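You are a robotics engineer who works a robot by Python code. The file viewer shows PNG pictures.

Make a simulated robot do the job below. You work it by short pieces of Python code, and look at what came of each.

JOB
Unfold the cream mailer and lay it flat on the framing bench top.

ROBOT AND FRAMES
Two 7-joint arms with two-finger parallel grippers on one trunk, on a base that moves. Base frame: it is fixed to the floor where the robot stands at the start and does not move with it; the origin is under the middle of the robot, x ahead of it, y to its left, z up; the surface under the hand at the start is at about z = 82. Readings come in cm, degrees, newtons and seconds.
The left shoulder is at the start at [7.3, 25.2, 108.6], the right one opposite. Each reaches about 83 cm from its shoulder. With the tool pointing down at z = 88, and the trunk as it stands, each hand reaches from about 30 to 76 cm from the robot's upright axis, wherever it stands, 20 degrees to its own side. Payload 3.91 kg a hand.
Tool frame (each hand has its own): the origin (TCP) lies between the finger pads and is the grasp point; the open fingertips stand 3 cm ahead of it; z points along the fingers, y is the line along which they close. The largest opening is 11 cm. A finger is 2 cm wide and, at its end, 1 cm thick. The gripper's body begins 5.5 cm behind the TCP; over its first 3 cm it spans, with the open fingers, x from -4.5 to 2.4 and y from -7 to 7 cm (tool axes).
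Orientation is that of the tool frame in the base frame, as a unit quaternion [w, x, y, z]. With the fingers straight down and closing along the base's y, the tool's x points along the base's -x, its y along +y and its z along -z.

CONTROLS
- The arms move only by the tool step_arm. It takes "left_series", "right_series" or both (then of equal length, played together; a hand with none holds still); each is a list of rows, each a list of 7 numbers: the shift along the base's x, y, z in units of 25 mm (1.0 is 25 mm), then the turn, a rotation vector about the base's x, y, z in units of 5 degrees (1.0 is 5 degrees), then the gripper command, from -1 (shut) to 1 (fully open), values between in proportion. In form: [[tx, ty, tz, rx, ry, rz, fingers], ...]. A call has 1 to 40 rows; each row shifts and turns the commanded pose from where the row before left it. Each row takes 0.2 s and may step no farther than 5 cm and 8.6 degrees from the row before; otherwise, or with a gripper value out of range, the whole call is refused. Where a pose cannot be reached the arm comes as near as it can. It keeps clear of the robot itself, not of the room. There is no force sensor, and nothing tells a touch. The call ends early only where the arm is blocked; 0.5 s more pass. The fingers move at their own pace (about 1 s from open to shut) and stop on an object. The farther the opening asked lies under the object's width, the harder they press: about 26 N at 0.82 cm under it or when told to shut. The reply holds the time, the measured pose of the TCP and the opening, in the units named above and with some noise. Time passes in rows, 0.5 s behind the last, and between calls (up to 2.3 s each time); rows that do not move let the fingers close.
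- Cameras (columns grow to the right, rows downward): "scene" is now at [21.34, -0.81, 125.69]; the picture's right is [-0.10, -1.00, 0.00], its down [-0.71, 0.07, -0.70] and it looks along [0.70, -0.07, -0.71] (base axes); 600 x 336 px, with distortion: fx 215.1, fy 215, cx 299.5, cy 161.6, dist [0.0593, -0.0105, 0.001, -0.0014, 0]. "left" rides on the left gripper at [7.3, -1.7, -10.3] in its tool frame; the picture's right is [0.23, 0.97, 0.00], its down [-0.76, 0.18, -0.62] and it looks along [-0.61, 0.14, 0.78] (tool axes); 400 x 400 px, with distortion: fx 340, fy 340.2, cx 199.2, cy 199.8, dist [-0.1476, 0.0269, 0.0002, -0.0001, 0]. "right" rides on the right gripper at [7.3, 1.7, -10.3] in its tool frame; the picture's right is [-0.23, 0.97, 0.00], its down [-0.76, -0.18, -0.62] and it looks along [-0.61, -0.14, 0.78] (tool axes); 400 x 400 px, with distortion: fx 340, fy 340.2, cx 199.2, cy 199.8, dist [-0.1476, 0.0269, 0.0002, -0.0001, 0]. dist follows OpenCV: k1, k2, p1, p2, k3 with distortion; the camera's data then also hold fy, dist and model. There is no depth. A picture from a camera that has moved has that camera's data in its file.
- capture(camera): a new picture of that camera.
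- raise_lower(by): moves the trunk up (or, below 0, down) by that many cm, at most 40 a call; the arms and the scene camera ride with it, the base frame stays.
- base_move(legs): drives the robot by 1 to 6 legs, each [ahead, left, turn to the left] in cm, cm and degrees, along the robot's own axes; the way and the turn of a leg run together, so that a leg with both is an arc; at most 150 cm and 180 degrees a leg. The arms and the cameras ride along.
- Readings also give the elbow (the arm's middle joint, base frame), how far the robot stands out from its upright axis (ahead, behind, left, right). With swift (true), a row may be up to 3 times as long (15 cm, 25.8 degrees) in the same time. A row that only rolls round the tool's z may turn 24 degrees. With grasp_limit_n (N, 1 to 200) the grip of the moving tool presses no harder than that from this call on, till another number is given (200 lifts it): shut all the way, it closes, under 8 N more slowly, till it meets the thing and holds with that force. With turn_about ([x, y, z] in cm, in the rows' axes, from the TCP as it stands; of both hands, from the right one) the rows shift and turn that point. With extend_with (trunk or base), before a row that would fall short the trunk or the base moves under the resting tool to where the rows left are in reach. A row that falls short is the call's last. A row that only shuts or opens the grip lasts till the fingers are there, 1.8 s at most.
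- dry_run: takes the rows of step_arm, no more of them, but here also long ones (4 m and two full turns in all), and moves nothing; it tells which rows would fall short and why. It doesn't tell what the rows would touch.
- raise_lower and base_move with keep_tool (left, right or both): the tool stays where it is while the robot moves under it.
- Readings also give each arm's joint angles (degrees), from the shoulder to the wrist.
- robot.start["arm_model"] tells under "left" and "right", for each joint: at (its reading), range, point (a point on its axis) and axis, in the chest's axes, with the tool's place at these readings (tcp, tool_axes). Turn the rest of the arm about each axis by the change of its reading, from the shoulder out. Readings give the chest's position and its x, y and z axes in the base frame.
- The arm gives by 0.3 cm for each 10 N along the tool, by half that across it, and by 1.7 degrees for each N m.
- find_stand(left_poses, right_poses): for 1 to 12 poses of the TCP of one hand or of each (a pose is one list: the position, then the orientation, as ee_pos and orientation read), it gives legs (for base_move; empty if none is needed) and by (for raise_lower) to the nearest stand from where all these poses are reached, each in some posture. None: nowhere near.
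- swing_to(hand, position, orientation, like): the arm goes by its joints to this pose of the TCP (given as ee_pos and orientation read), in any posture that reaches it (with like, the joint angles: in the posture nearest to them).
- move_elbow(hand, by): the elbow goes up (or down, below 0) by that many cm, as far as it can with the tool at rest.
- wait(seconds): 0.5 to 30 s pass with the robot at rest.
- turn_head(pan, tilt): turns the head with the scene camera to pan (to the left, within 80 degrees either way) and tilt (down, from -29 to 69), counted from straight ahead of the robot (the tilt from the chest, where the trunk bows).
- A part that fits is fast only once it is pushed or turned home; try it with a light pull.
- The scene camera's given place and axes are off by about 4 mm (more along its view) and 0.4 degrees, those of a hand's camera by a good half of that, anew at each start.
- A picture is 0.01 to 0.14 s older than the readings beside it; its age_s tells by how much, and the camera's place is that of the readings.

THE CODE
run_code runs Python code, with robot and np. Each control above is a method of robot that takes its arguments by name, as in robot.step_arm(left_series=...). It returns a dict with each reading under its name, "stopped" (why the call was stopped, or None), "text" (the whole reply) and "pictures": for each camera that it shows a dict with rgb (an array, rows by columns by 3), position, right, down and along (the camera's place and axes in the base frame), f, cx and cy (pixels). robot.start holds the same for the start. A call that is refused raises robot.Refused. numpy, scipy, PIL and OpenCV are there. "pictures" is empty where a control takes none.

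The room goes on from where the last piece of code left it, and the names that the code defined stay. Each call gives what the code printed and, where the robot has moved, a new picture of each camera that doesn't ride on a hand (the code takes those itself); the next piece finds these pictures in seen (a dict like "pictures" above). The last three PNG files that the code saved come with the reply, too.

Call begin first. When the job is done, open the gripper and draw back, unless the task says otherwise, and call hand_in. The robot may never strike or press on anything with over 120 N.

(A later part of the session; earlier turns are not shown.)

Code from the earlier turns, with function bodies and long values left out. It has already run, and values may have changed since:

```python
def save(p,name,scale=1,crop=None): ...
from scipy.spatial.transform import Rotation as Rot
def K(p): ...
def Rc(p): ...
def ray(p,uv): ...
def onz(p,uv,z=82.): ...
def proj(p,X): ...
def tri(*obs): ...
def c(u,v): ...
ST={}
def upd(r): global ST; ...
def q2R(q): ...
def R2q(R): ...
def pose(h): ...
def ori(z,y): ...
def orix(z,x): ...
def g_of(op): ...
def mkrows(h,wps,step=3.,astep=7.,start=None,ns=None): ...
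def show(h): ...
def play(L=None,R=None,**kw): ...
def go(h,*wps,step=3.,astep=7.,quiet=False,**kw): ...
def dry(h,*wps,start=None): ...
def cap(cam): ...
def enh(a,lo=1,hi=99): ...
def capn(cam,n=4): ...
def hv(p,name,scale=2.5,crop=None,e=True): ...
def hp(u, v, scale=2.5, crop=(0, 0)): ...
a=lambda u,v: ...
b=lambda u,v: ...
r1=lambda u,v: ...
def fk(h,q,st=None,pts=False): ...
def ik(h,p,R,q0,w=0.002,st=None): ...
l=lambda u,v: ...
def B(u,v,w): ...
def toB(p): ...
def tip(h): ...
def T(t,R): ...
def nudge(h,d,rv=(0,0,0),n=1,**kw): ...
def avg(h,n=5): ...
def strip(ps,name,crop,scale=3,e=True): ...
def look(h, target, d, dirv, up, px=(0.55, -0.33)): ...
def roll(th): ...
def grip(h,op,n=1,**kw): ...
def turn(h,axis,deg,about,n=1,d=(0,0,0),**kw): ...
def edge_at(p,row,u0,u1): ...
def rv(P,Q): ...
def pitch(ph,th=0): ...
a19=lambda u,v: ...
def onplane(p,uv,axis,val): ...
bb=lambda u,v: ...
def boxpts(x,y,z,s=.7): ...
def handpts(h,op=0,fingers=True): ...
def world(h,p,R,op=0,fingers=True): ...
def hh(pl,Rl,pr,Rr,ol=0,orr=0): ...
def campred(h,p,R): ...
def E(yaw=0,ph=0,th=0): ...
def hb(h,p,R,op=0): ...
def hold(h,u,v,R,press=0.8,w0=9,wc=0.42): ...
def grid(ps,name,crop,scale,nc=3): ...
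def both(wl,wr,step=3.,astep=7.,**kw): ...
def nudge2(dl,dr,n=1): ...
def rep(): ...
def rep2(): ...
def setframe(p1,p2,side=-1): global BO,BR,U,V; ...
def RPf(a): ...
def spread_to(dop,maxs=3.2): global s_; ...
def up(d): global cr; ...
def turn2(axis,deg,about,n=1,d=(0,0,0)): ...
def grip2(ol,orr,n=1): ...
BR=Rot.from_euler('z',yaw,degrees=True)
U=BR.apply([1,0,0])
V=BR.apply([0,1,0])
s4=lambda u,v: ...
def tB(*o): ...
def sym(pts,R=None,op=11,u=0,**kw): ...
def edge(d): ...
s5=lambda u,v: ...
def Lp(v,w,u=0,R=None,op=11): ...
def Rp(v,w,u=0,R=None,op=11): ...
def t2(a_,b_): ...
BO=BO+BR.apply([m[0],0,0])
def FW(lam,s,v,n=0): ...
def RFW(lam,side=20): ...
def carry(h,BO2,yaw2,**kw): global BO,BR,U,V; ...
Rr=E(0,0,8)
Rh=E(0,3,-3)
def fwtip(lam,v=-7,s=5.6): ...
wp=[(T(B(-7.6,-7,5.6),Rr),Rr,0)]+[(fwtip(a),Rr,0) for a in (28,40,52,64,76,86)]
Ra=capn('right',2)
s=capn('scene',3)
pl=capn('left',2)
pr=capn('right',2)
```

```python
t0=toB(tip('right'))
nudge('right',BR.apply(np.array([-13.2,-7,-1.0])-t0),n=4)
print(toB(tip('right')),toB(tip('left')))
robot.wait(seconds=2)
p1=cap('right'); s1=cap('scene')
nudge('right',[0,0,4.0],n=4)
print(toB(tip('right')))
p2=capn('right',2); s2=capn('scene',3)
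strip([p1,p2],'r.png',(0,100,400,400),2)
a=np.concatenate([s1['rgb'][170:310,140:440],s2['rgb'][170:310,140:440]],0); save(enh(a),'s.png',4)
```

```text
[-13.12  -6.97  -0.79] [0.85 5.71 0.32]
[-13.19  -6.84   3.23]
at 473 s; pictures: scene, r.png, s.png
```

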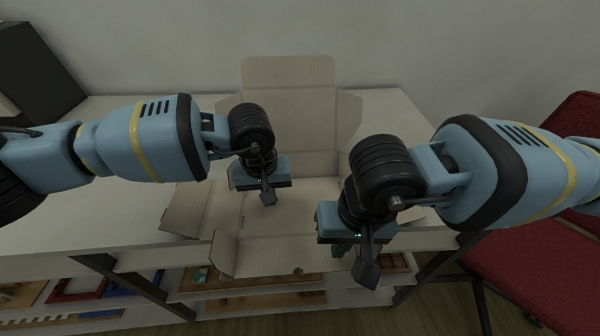

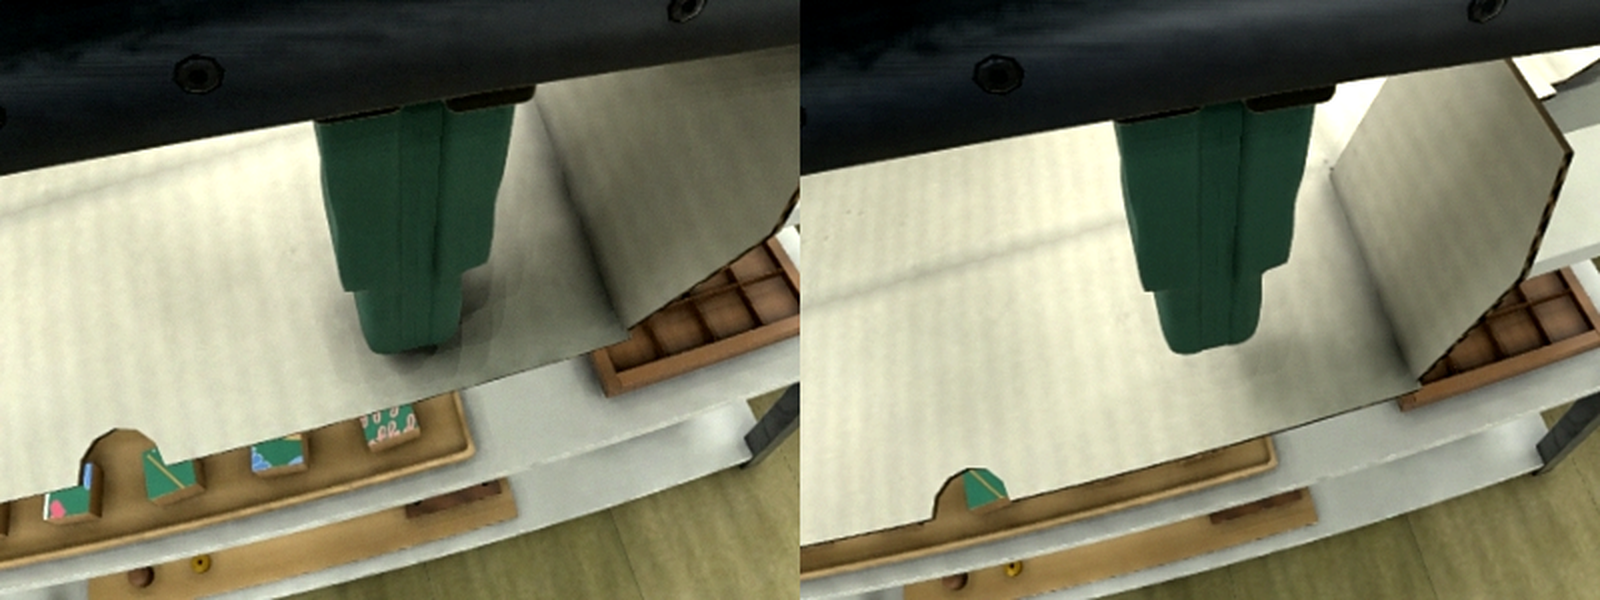

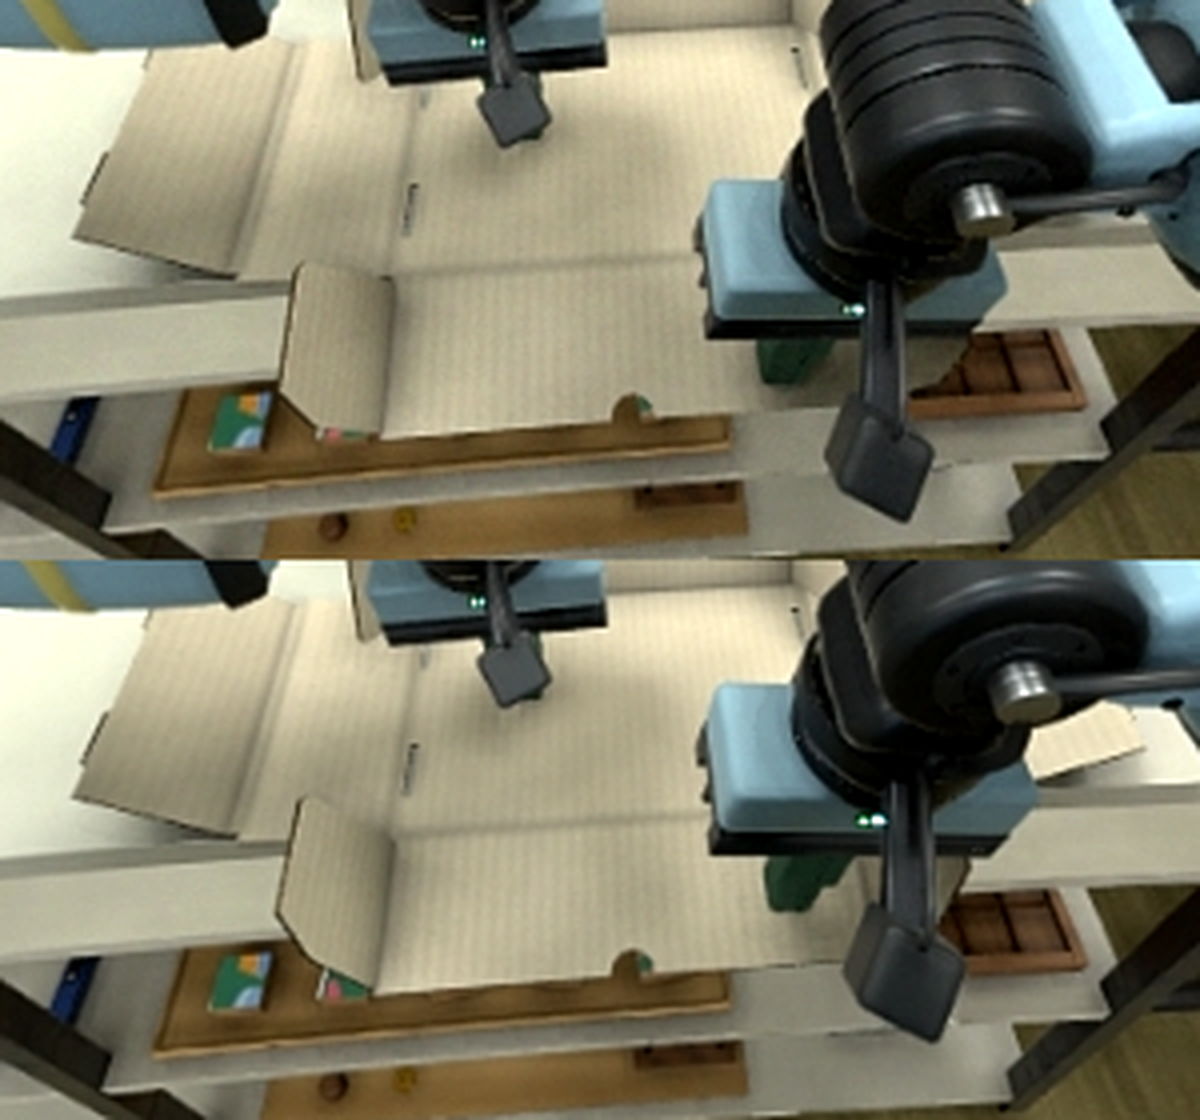

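```python
f2=lambda u,v: hp(u-800,v,2,(0,100))
f1=lambda u,v: hp(u,v,2,(0,100))
g2=lambda u,v:((u+.5)/4-.5+140,(v-560+.5)/4-.5+170)
g1=lambda u,v:((u+.5)/4-.5+140,(v+.5)/4-.5+170)
print('notch R',tB((p2,f2(1010,500)),(s2,g2(654,975))),tB((p1,f1(163,464)),(s1,g1(654,419))))
print('notch L',tB((p2,f2(933,520)),(s2,g2(612,978))),tB((p1,f1(80,486)),(s1,g1(612,422))))
print('wall corner R',onplane(p2,f2(1420,384),1,-12.0),onplane(p1,f1(630,335),1,-12.0))
print('wall corner L',onplane(s2,g2(374,993),1,12.0),onplane(s1,g1(382,437),1,12.0))
print('wall root R',onplane(p2,f2(1333,172),2,0.2))
print('wall root L',onplane(s2,g2(394,840),2,0.2))
for uu in [-7.9,-8.2,-8.5]:
  print('ear L top',onplane(s2,g2(301,797),0,uu), 'ear R', onplane(p2,f2(1507,62),0,uu))
```

```text
notch R (array([-15.51,  -0.94,  -0.86]), [0.44, 0.44]) (array([-15.44,  -1.02,  -1.62]), [0.46, 0.46])
notch L (array([-15.61,   1.09,  -0.63]), [0.41, 0.41]) (array([-15.4 ,   1.05,  -1.79]), [0.43, 0.43])
wall corner R [-14.94 -12.    -1.07] [-14.62 -12.    -2.5 ]
wall corner L [-16.15  12.     0.43] [-15.85  12.    -1.13]
wall root R [ -8.4  -11.88   0.2 ]
wall root L [-8.83 12.18  0.2 ]
ear L top [-7.9  16.2   3.66] ear R [ -7.9  -17.46   2.44]
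ear L top [-8.2  15.99  4.2 ] ear R [ -8.2  -17.21   2.78]
ear L top [-8.5  15.78  4.74] ear R [ -8.5  -16.96   3.11]
at 473 s; pictures: none, as the robot has not moved
```

```python
Rr=E(0,0,8)
W=lambda u,v,w,R,op=0:(T(B(u,v,w),R),R,op)
wps=[W(-11.2,-11.5,4.2,Rr),W(-11.2,-14.8,3.4,Rr),W(-11.2,-16.3,1.7,Rr),W(-11.2,-17.1,0.1,Rr),W(-11.2,-17.3,-1.2,Rr)]
dry('right',*wps)
go('right',wps[0],quiet=True); pa=cap('right')
go('right',*wps[1:],step=1.0,quiet=True); print(toB(tip('right')))
robot.wait(seconds=1.5)
pb=cap('right')
go('right',W(-11.2,-17.3,4,Rr),quiet=True); pc=capn('right',2)
go('right',W(-11.2,-12,8,Rr),quiet=True); pd=capn('right',2)
grid([pa,pb,pc,pd],'r.png',(0,100,400,400),2,2)
```

```text
every row is in reach
[-11.16 -17.3   -1.17]
at 480 s; pictures: scene, r.png
```

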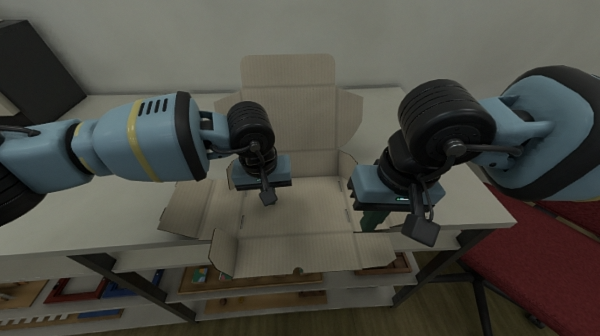

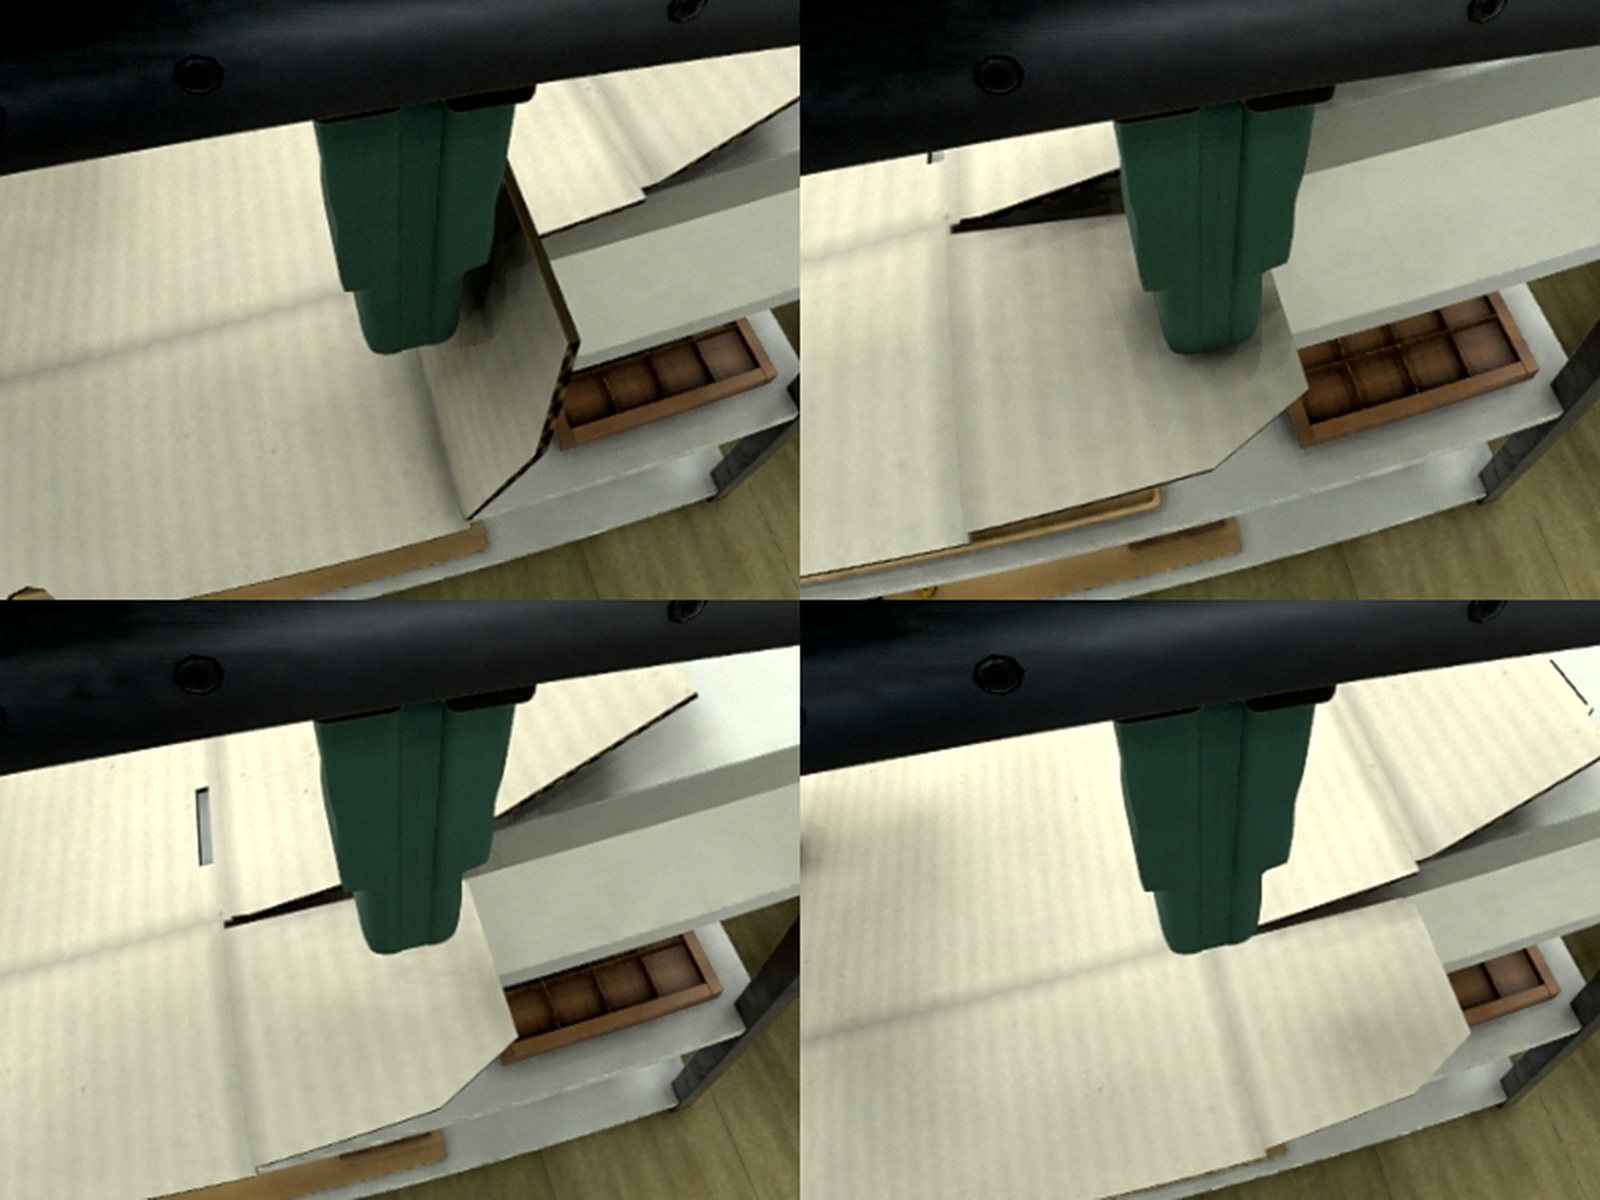

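```python
fc=lambda u,v: hp(u,v-600,2,(0,100)); fd=lambda u,v: hp(u-800,v-600,2,(0,100))
print('ear chamfer outer',tB((pc,fc(517,1037)),(pd,fd(1471,1031))))
print('ear chamfer inner',tB((pc,fc(440,1108)),(pd,fd(1418,1091))))
print('ear root far',tB((pc,fc(257,1167)),(pd,fd(1264,1151))))
print('ear outer near',tB((pc,fc(470,880)),(pd,fd(1414,897))))
print('inner panel corner',onplane(pc,fc(697,693),0,-7.6))
print('roll',onplane(pd,fd(1417,868),0,-7.85))
```

```text
ear chamfer outer (array([-13.37, -19.18,  -0.49]), [0.07, 0.07])
ear chamfer inner (array([-14.68, -16.78,  -0.04]), [0.06, 0.06])
ear root far (array([-14.89, -11.86,  -0.65]), [0.01, 0.01])
ear outer near (array([ -8.2 , -19.43,  -0.85]), [0.13, 0.13])
inner panel corner [ -7.6  -26.21   4.1 ]
roll [ -7.85 -19.48   0.87]
at 480 s; pictures: none, as the robot has not moved
```

```python
Rb=E(0,30,5)
w1=W(-4,-14,11,Rb); w2=W(1.5,-11,8,Rb)
pl_,Rl_=pose('left')
for w in (w1,w2,W(4,-11,4.5,Rb)): print(hh(pl_,Rl_,w[0],w[1]))
dry('right',w1,w2,W(4,-11,4.5,Rb),W(9.5,-17,2.8,Rb))
go('right',w1); pa=capn('right',2)
go('right',W(-3,-20,9,Rb),quiet=True); pb=capn('right',2)
strip([pa,pb],'r.png',(0,100,400,400),2)
s=capn('scene',2); save(enh(s['rgb']),'s.png',5,(220,40,420,240))
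```

```text
9.3
4.7
3.9
every row is in reach
right p [ 47.04 -13.41  95.73] z [ 0.49  0.11 -0.86] y [-0.07  0.99  0.09] open 0.0 j [125.5, 43.5, -87.4, 130.9, -113.1, 84.5, -94.1] elb [33.4, -45.9, 110.57]
at 483 s; pictures: scene, r.png, s.png
```

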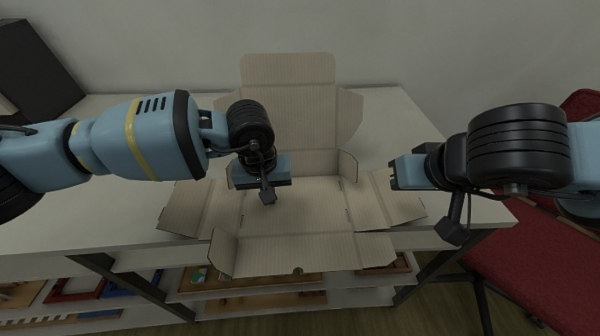

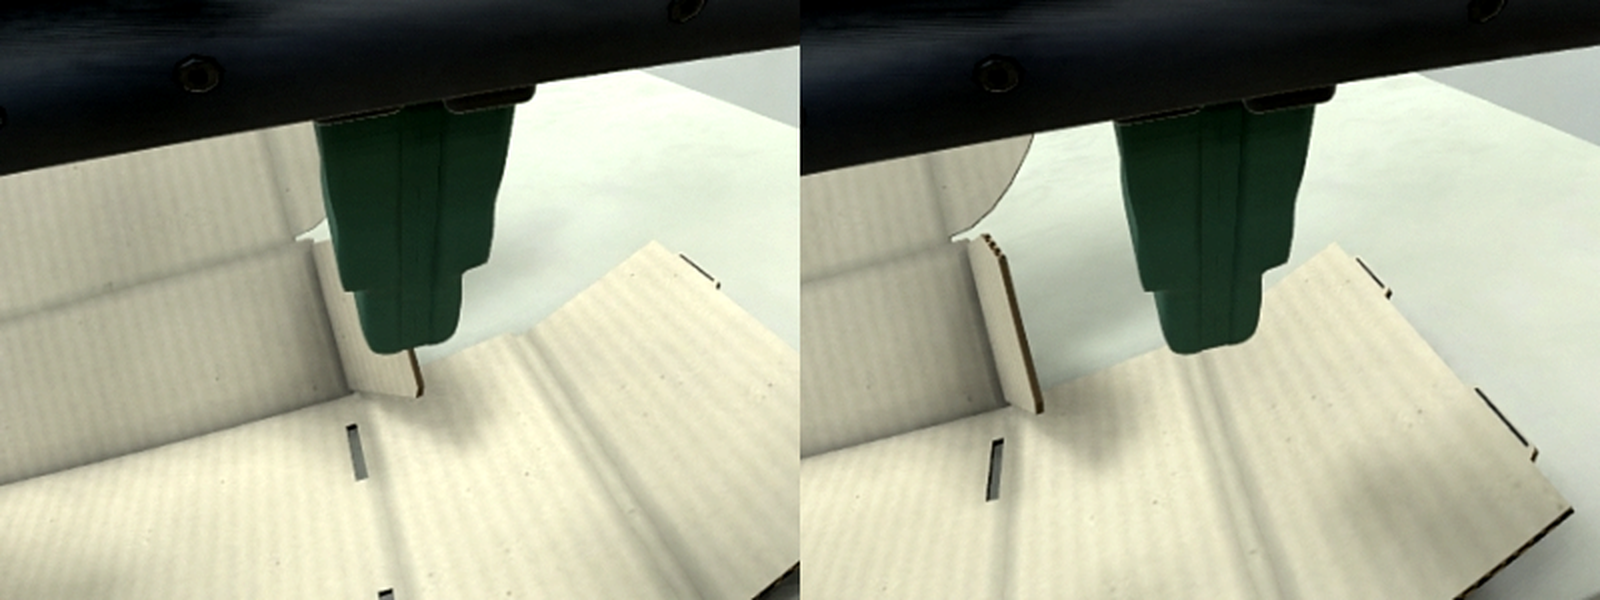

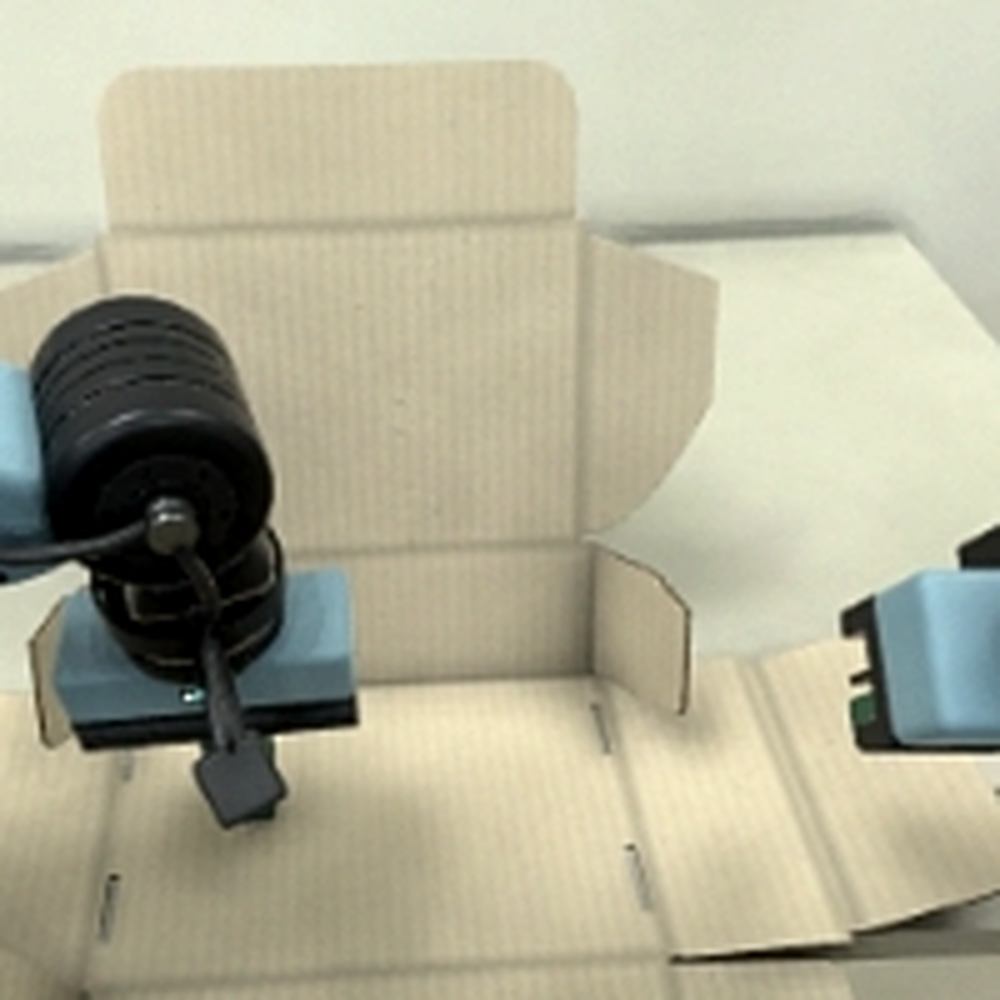

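```python
gs=lambda u,v:((u+.5)/5-.5+220,(v+.5)/5-.5+40)
print('notch lid/wall',tB((pa,f1(296,238)),(pb,f2(950,238))), tB((pa,f1(296,238)),(pb,f2(950,238)),(s,gs(585,540))))
print('wall base corner',tB((pa,f1(354,392)),(pb,f2(1004,404))))
print('ear low outer',tB((pa,f1(419,397)),(pb,f2(1039,413))),tB((pb,f2(1039,413)),(s,gs(682,713))))
print('ear top outer',tB((pb,f2(1001,256)),(s,gs(689,610))))
print('panel back corner',tB((pa,f1(653,240)),(pb,f2(1333,242))))
print('roll back',tB((pa,f1(521,335)),(pb,f2(1185,356))))
print('slot',tB((pa,f1(352,425)),(pb,f2(998,439))))
print('panel front corner',onplane(pb,f2(1571,509),0,-7.6))
```

```text
notch lid/wall (array([ 11.08, -11.47,   6.77]), [0.01, 0.01]) (array([ 10.56, -11.56,   6.97]), [0.07, 0.05, 0.02])
wall base corner (array([  6.82, -12.22,   0.98]), [0.01, 0.01])
ear low outer (array([  2.11, -14.54,   3.57]), [0.01, 0.01]) (array([  1.23, -14.73,   4.19]), [0.04, 0.04])
ear top outer (array([  3.63, -14.83,   8.56]), [0.02, 0.02])
panel back corner (array([  6.8 , -26.41,   4.14]), [0.02, 0.02])
roll back (array([  6.14, -19.68,   1.63]), [0.22, 0.22])
slot (array([  5.68, -11.8 ,   0.25]), [0.01, 0.01])
panel front corner [ -7.6  -26.28   4.29]
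at 483 s; pictures: none, as the robot has not moved
```

```python
def beartip(a,R,sg=-1,lean=24,d=5.0,s=3.5,gap=0):
    a=np.radians(a); L=np.radians(lean)
    H=np.array([7.85+s*np.sin(L),sg*11.95,0.1+s*np.cos(L)]); n=np.array([-np.cos(L),0,np.sin(L)]); o=np.array([0,sg,0.])
    D=np.cos(a)*o+np.sin(a)*n; N=np.cos(a)*n-np.sin(a)*o
    M=(BR.inv()*R).as_matrix()
    off=0.9*abs(N@M[:,0])+0.9*abs(N@M[:,1])+0.1+gap
    return H+d*D+N*off
for a in (68,45,20,0,-15): print(a,beartip(a,Rb))
go('right',W(0,-11,9,Rb),W(*beartip(68,Rb,gap=1.5),Rb),step=2,quiet=True); p1=cap('right')
go('right',*[W(*beartip(a,Rb),Rb) for a in (60,45,30,15,0)],step=1.0,quiet=True); p2=cap('right'); print(toB(tip('right')))
go('right',*[W(*beartip(a,Rb),Rb) for a in (-8,-16)],step=0.7,quiet=True); p3=cap('right'); print(toB(tip('right')))
robot.wait(seconds=1.5)
go('right',W(*beartip(25,Rb),Rb),step=1.5,quiet=True); p4=cap('right')
grid([p1,p2,p3,p4],'r.png',(0,100,400,400),2,2)
```

```text
68 [  4.64 -12.73   5.36]
45 [  5.3  -14.67   5.07]
20 [  6.9  -16.32   4.36]
0 [  8.67 -16.95   3.57]
-15 [  9.75 -16.99   3.09]
[  8.64 -16.76   3.58]
[  9.96 -17.03   3.12]
at 491 s; pictures: scene, r.png
```

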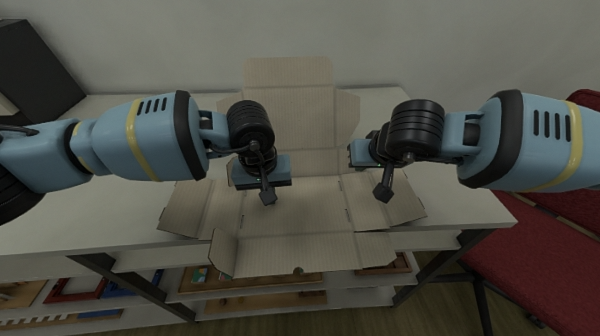

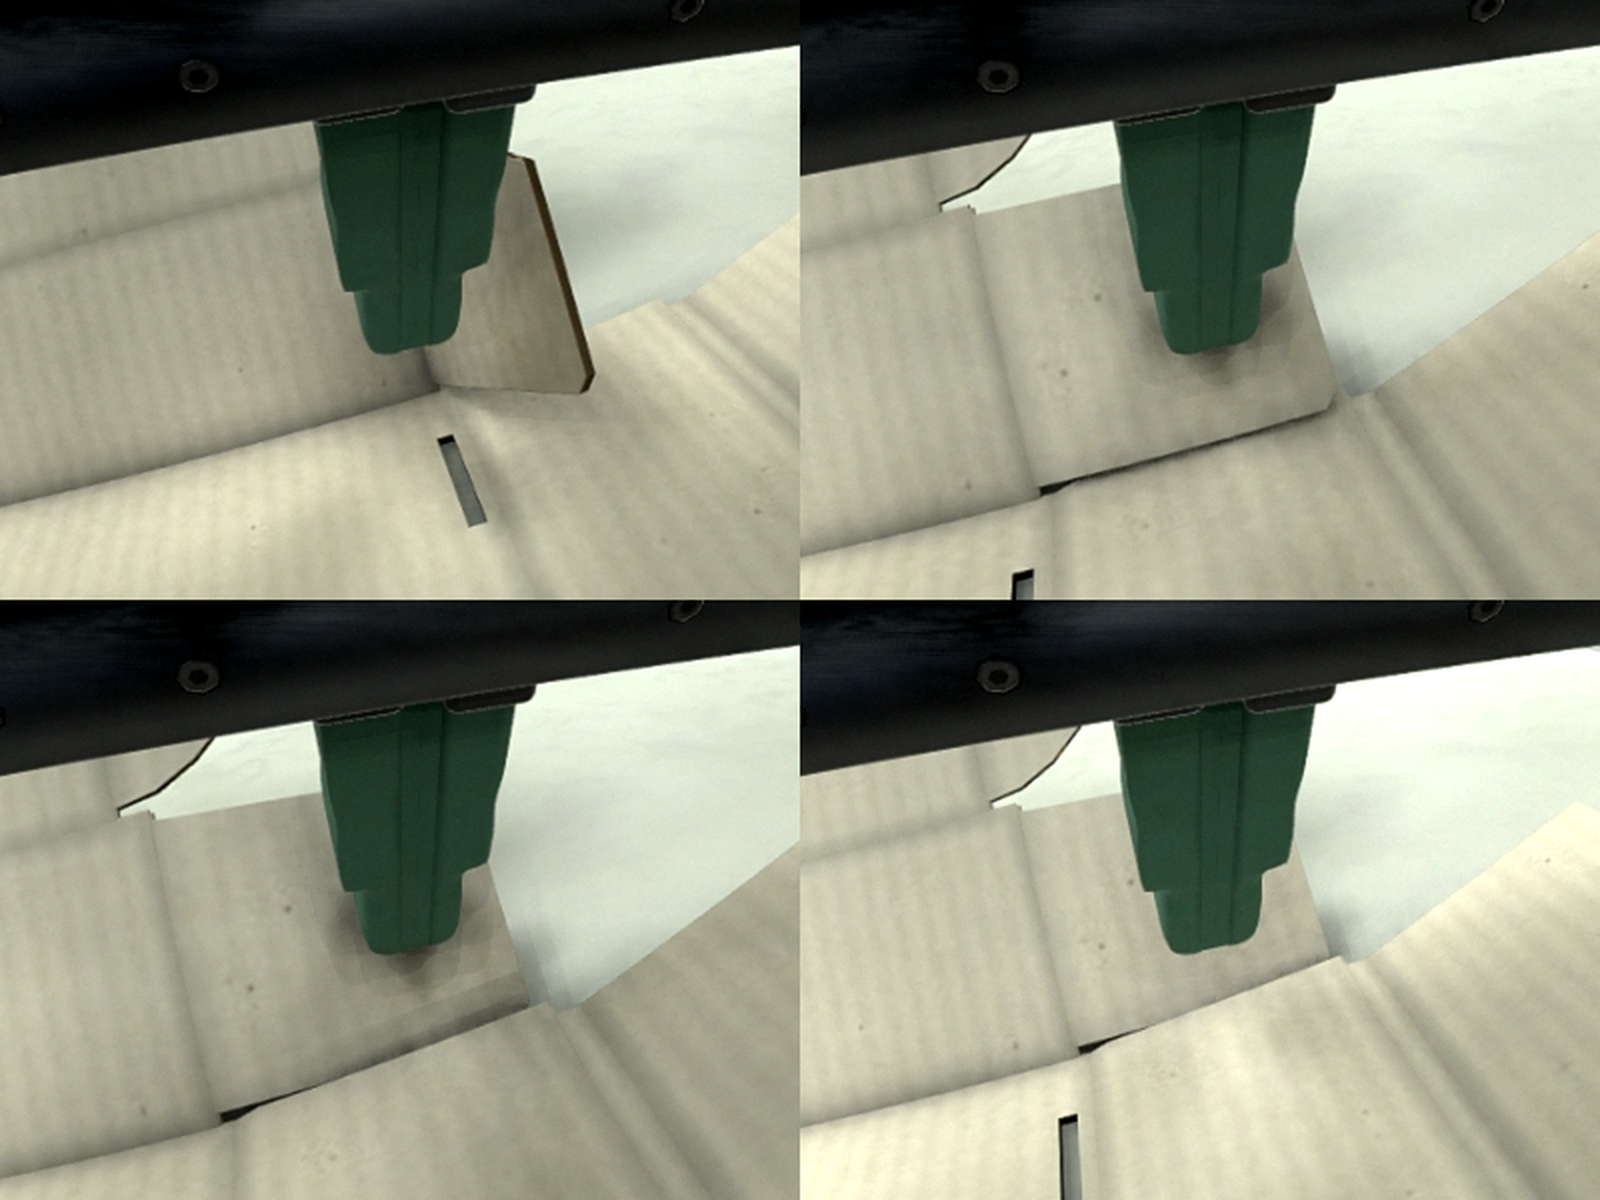

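```python
go('right',W(0,-12,9,Rb),step=2,quiet=True); pa=capn('right',2)
go('right',W(-2,-21,8,Rb),quiet=True); pb=capn('right',2)
strip([pa,pb],'r.png',(0,100,400,400),2)
s=capn('scene',2); save(enh(s['rgb']),'s.png',5,(220,40,440,290))
```

```text
at 494 s; pictures: scene, r.png, s.png
```

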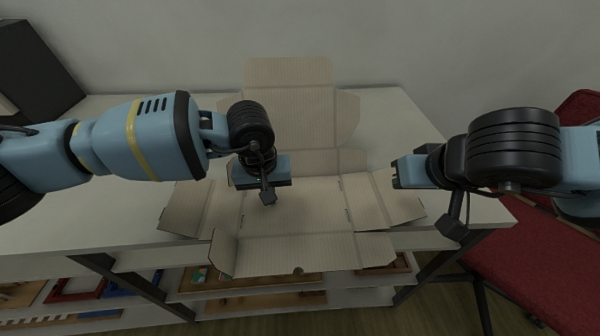

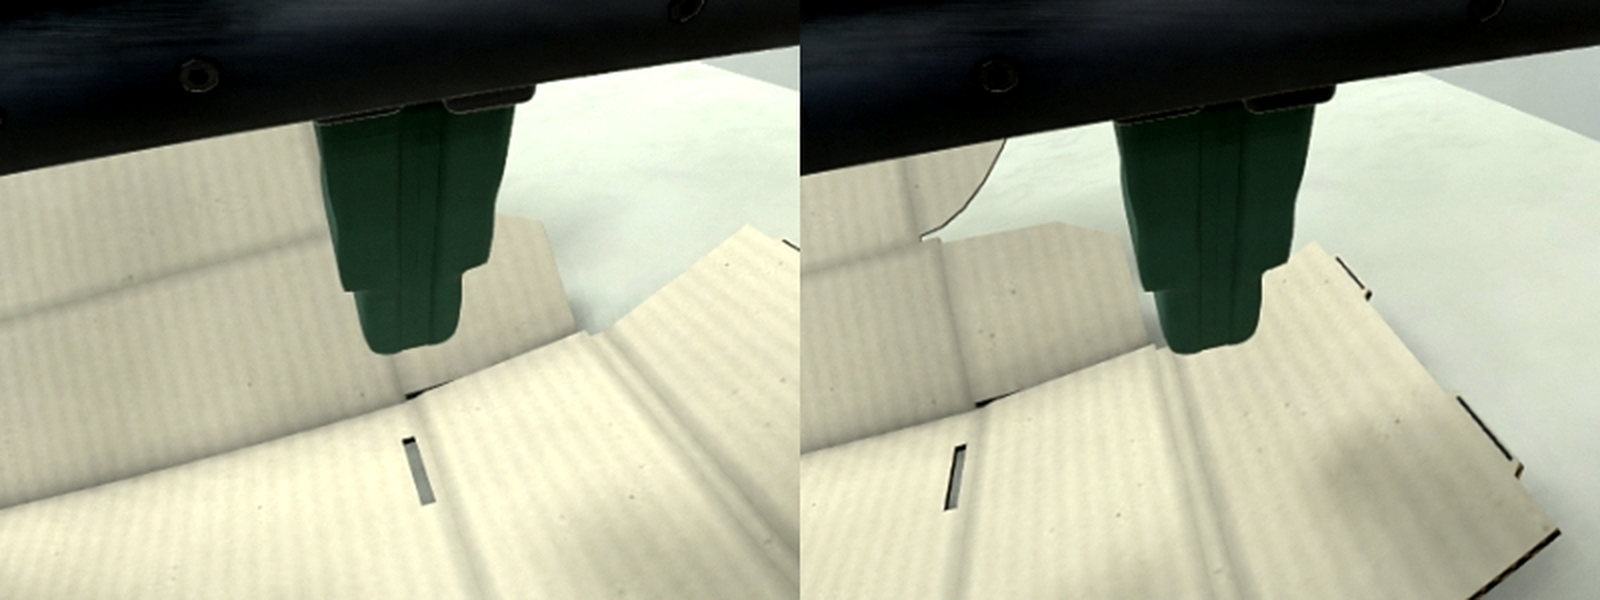

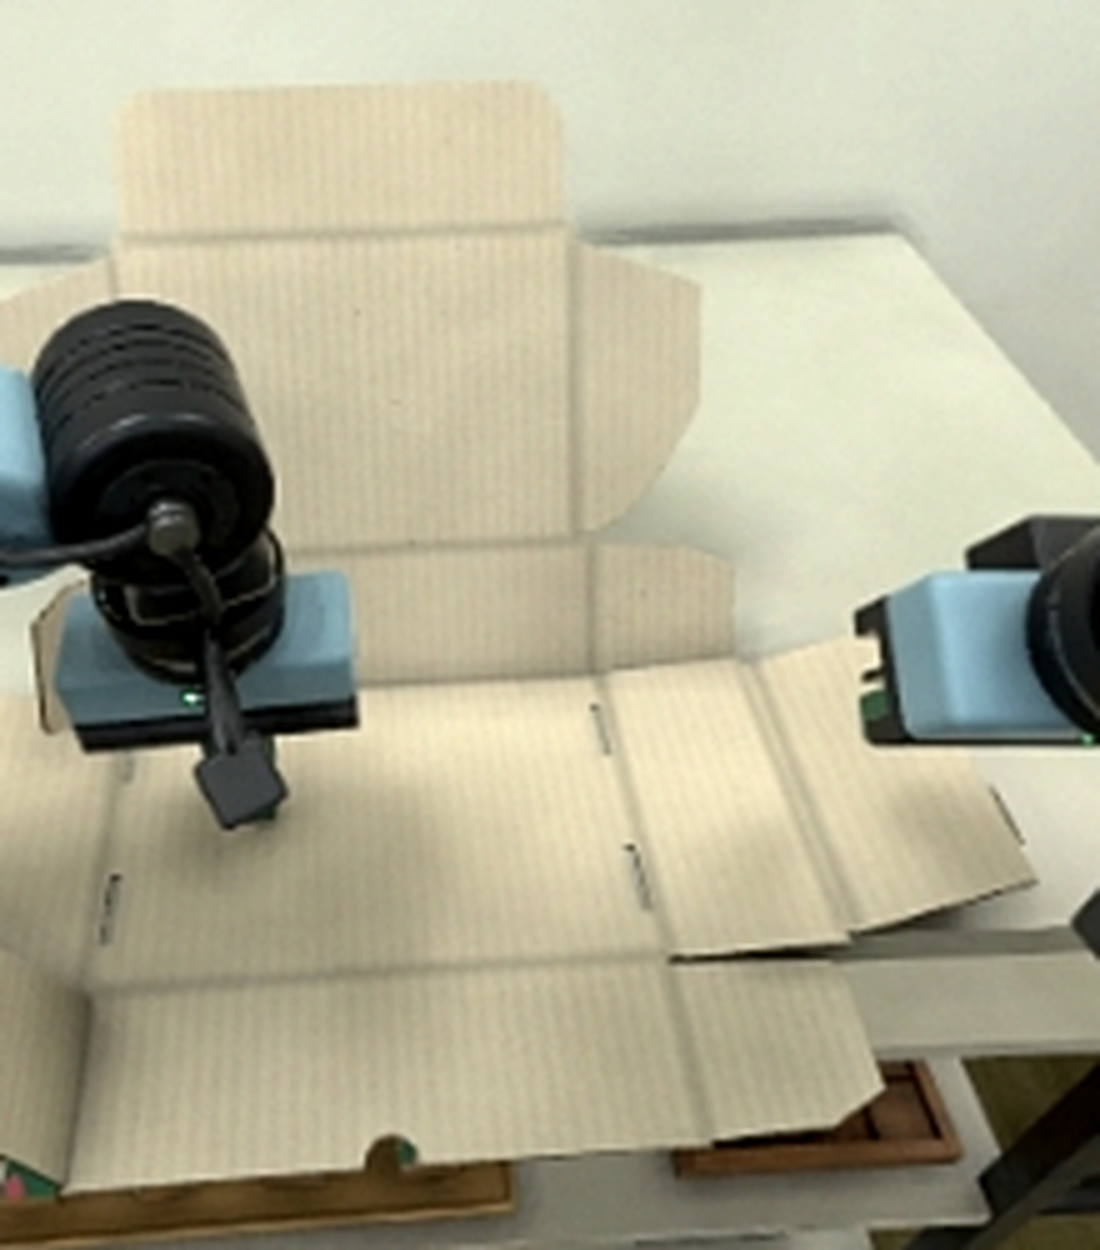

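```python
print('ear chamfer outer',tB((pa,f1(544,223)),(s,gs(733,567))))
print('ear chamfer top',tB((pb,f2(1058,221)),(s,gs(692,547))))
print('notch',tB((pb,f2(920,238)),(s,gs(582,540))))
print('ear root top',tB((pb,f2(941,241)),(s,gs(597,543))))
print('panel back corner',tB((pa,f1(747,224)),(pb,f2(1312,241))))
print('roll back',tB((pa,f1(584,332)),(pb,f2(1153,345))))
print('slot',tB((pa,f1(408,437)),(pb,f2(961,445))))
print('wing',tB((pb,f2(1003,143)),(s,gs(668,455))))
# hand clearance over the bench for side approach
def side_pose(h,alpha,beta,d=4.0,u=0,yaw=0,off=0):
    sg=1 if h=='left' else -1; a,b=np.radians([alpha,beta]); m=(a+b)/2
    r=12.3+7.3*np.cos(a)+0.65*np.cos(m)+d*np.cos(b)-off*np.sin(b); w=0.1+7.3*np.sin(a)+0.65*np.sin(m)+d*np.sin(b)+off*np.cos(b)
    R=E(yaw,0,-sg*(90-beta))
    return T(B(u,sg*r,w),R),R
for al,be,d in [(7,35,9),(7,35,3.5),(7,30,3.5),(30,30,3.5),(50,23,3.5)]:
    p,R=side_pose('right',al,be,d); P=world('right',p,R,2); print(al,be,toB(p).round(1),'minz',(P[:,2].min()-82).round(1))
dry('right',side_pose('right',7,35,12),side_pose('right',7,35,3.5),side_pose('right',30,30,3.5),side_pose('right',50,23,3.5))
```

```text
ear chamfer outer (array([ 10.45, -19.52,   4.73]), [0.21, 0.21])
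ear chamfer top (array([ 10.7 , -17.29,   5.99]), [0.12, 0.12])
notch (array([ 11.19, -11.62,   6.52]), [0.01, 0.01])
ear root top (array([ 11.19, -12.41,   6.21]), [0.05, 0.05])
panel back corner (array([  7.06, -26.37,   3.93]), [0.03, 0.03])
roll back (array([  8.05, -19.58,   0.75]), [0.01, 0.01])
slot (array([  5.97, -11.69,   0.12]), [0.01, 0.01])
wing (array([ 14.01, -15.96,   9.13]), [0.55, 0.55])
7 35 [  0.  -30.    8.1] minz 4.7
7 35 [  0.  -25.5   5. ] minz 1.6
7 30 [ -0.  -25.8   4.4] minz 1.1
30 30 [  0.  -24.8   7.3] minz 4.0
50 23 [ -0.  -23.5   8.6] minz 4.3
every row is in reach
at 494 s; pictures: scene
```

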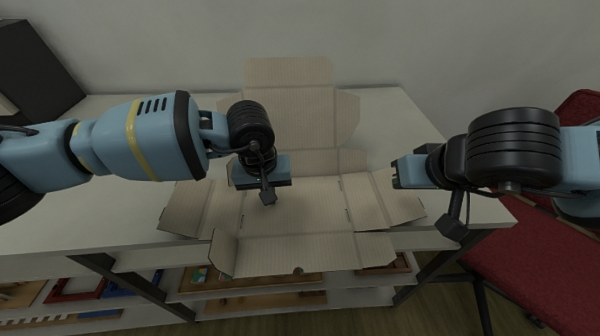

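```python
sp=lambda *a,op=None,**k: (*side_pose(*a,**k),op)
p0,R0=side_pose('right',6,32,11,off=-0.5)
go('right',(p0+[0,0,6],R0,3.5),(p0,R0,3.5))
pa=capn('right',2); hv(pa,'r.png',2.5)
```

```text
right p [ 53.74 -30.85  90.13] z [-0.06  0.85 -0.53] y [-0.04  0.53  0.85] open 3.47 j [91.9, 59.8, -61.1, 79.4, -47.1, 80.6, -172.8] elb [24.71, -52.48, 100.59]
at 497 s; pictures: scene, r.png
```

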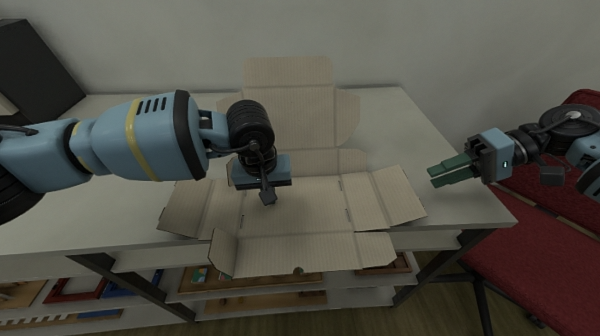

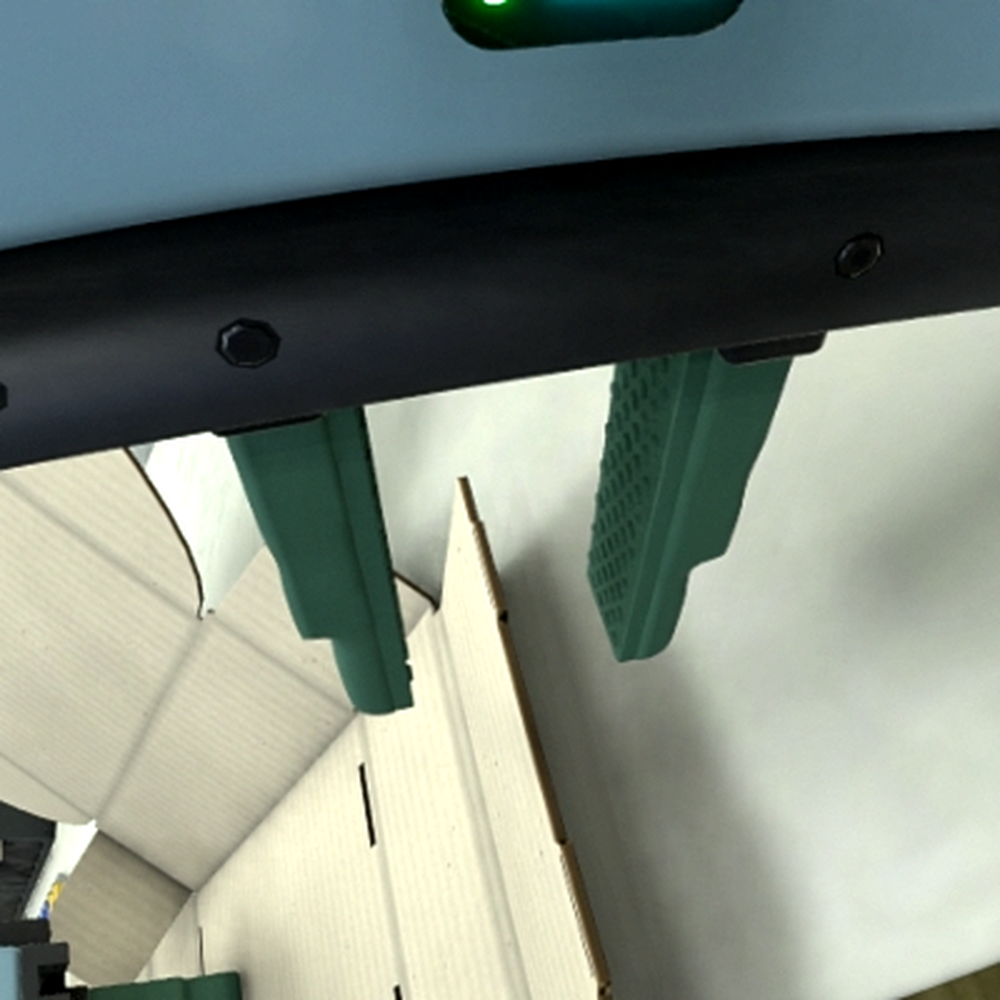

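```python
print([ (j['range']) for j in robot.start['arm_model']['right']['joints']] if 'joints' in robot.start['arm_model']['right'] else robot.start['arm_model']['right'].keys())
go('right',sp('right',6,32,8.5,off=-0.6,op=2.2),sp('right',6,32,3.5,off=-0.3,op=2.2),step=1.5,quiet=True); p1=cap('right')
go('right',sp('right',8,32,3.5,op=2.2),quiet=True)
grip('right',0.45); print(ST['right_opening']); p2=cap('right')
go('right',sp('right',20,32,3.5),sp('right',32,30,3.5),step=0.8,quiet=True); p3=cap('right'); print(ST['right_opening'],toB(tip('right')))
go('right',sp('right',42,28,3.5),sp('right',53,26,3.5),step=0.8); p4=cap('right'); print(ST['right_opening'],toB(tip('right')))
grid([p1,p2,p3,p4],'r.png',(0,100,400,400),2,2)
```

```text
dict_keys(['at', 'range', 'point', 'axis', 'slides', 'tcp', 'tool_axes'])
0.41
0.5 [ -0.02 -22.23   5.95]
right p [ 53.04 -21.59  91.28] z [-0.06  0.9  -0.44] y [-0.03  0.43  0.9 ] open 0.47 j [88.6, 55.2, -58.8, 89.8, -47.2, 69.3, -165.0] elb [25.91, -51.18, 98.33]
0.47 [ -0.12 -20.23   7.97]
at 502 s; pictures: scene, r.png
```

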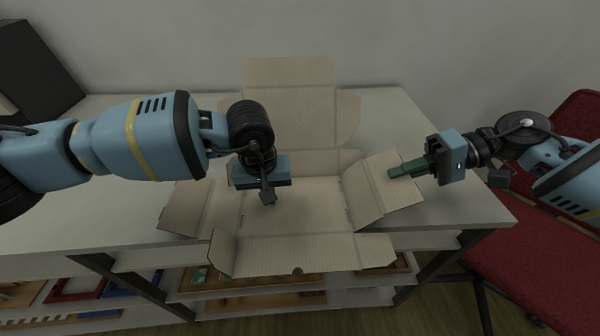

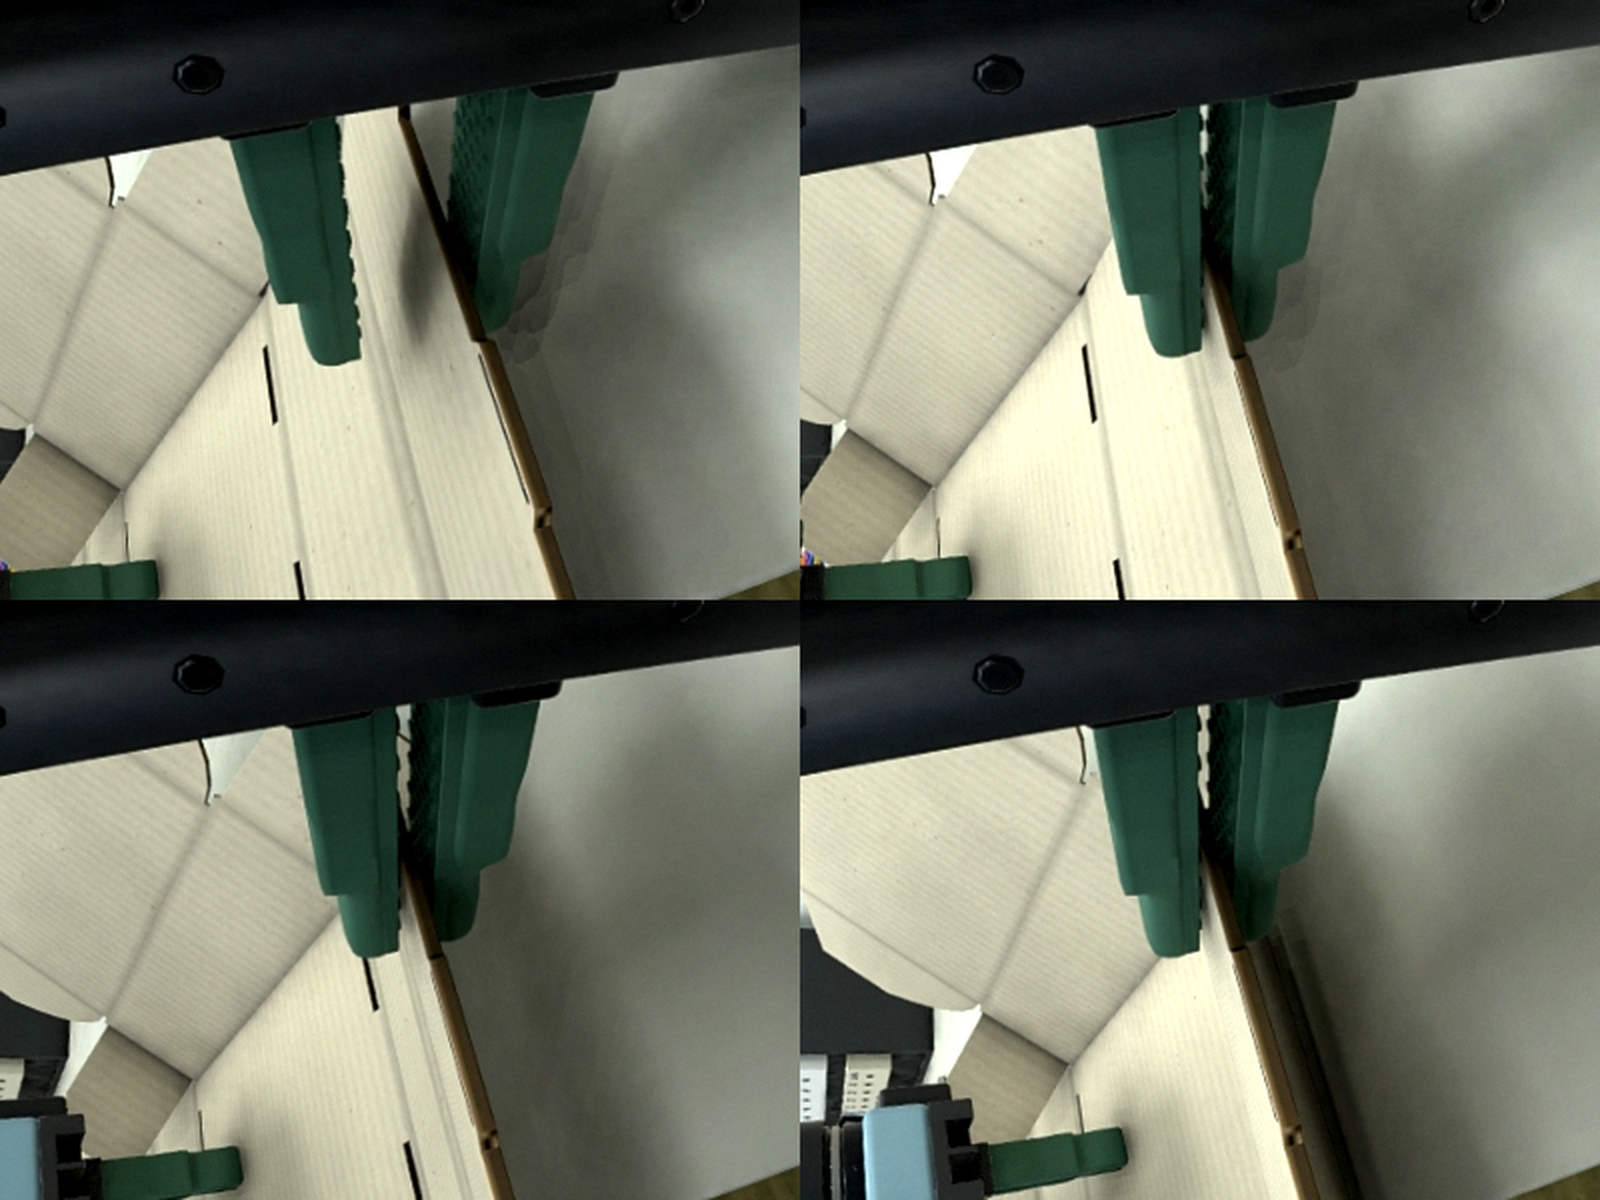

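```python
s=capn('scene',3); save(enh(s['rgb']),'s.png',8,(320,130,450,260))
g8=lambda u,v:((u+.5)/8-.5+320,(v+.5)/8-.5+130)
```

```text
at 502 s; pictures: s.png
```

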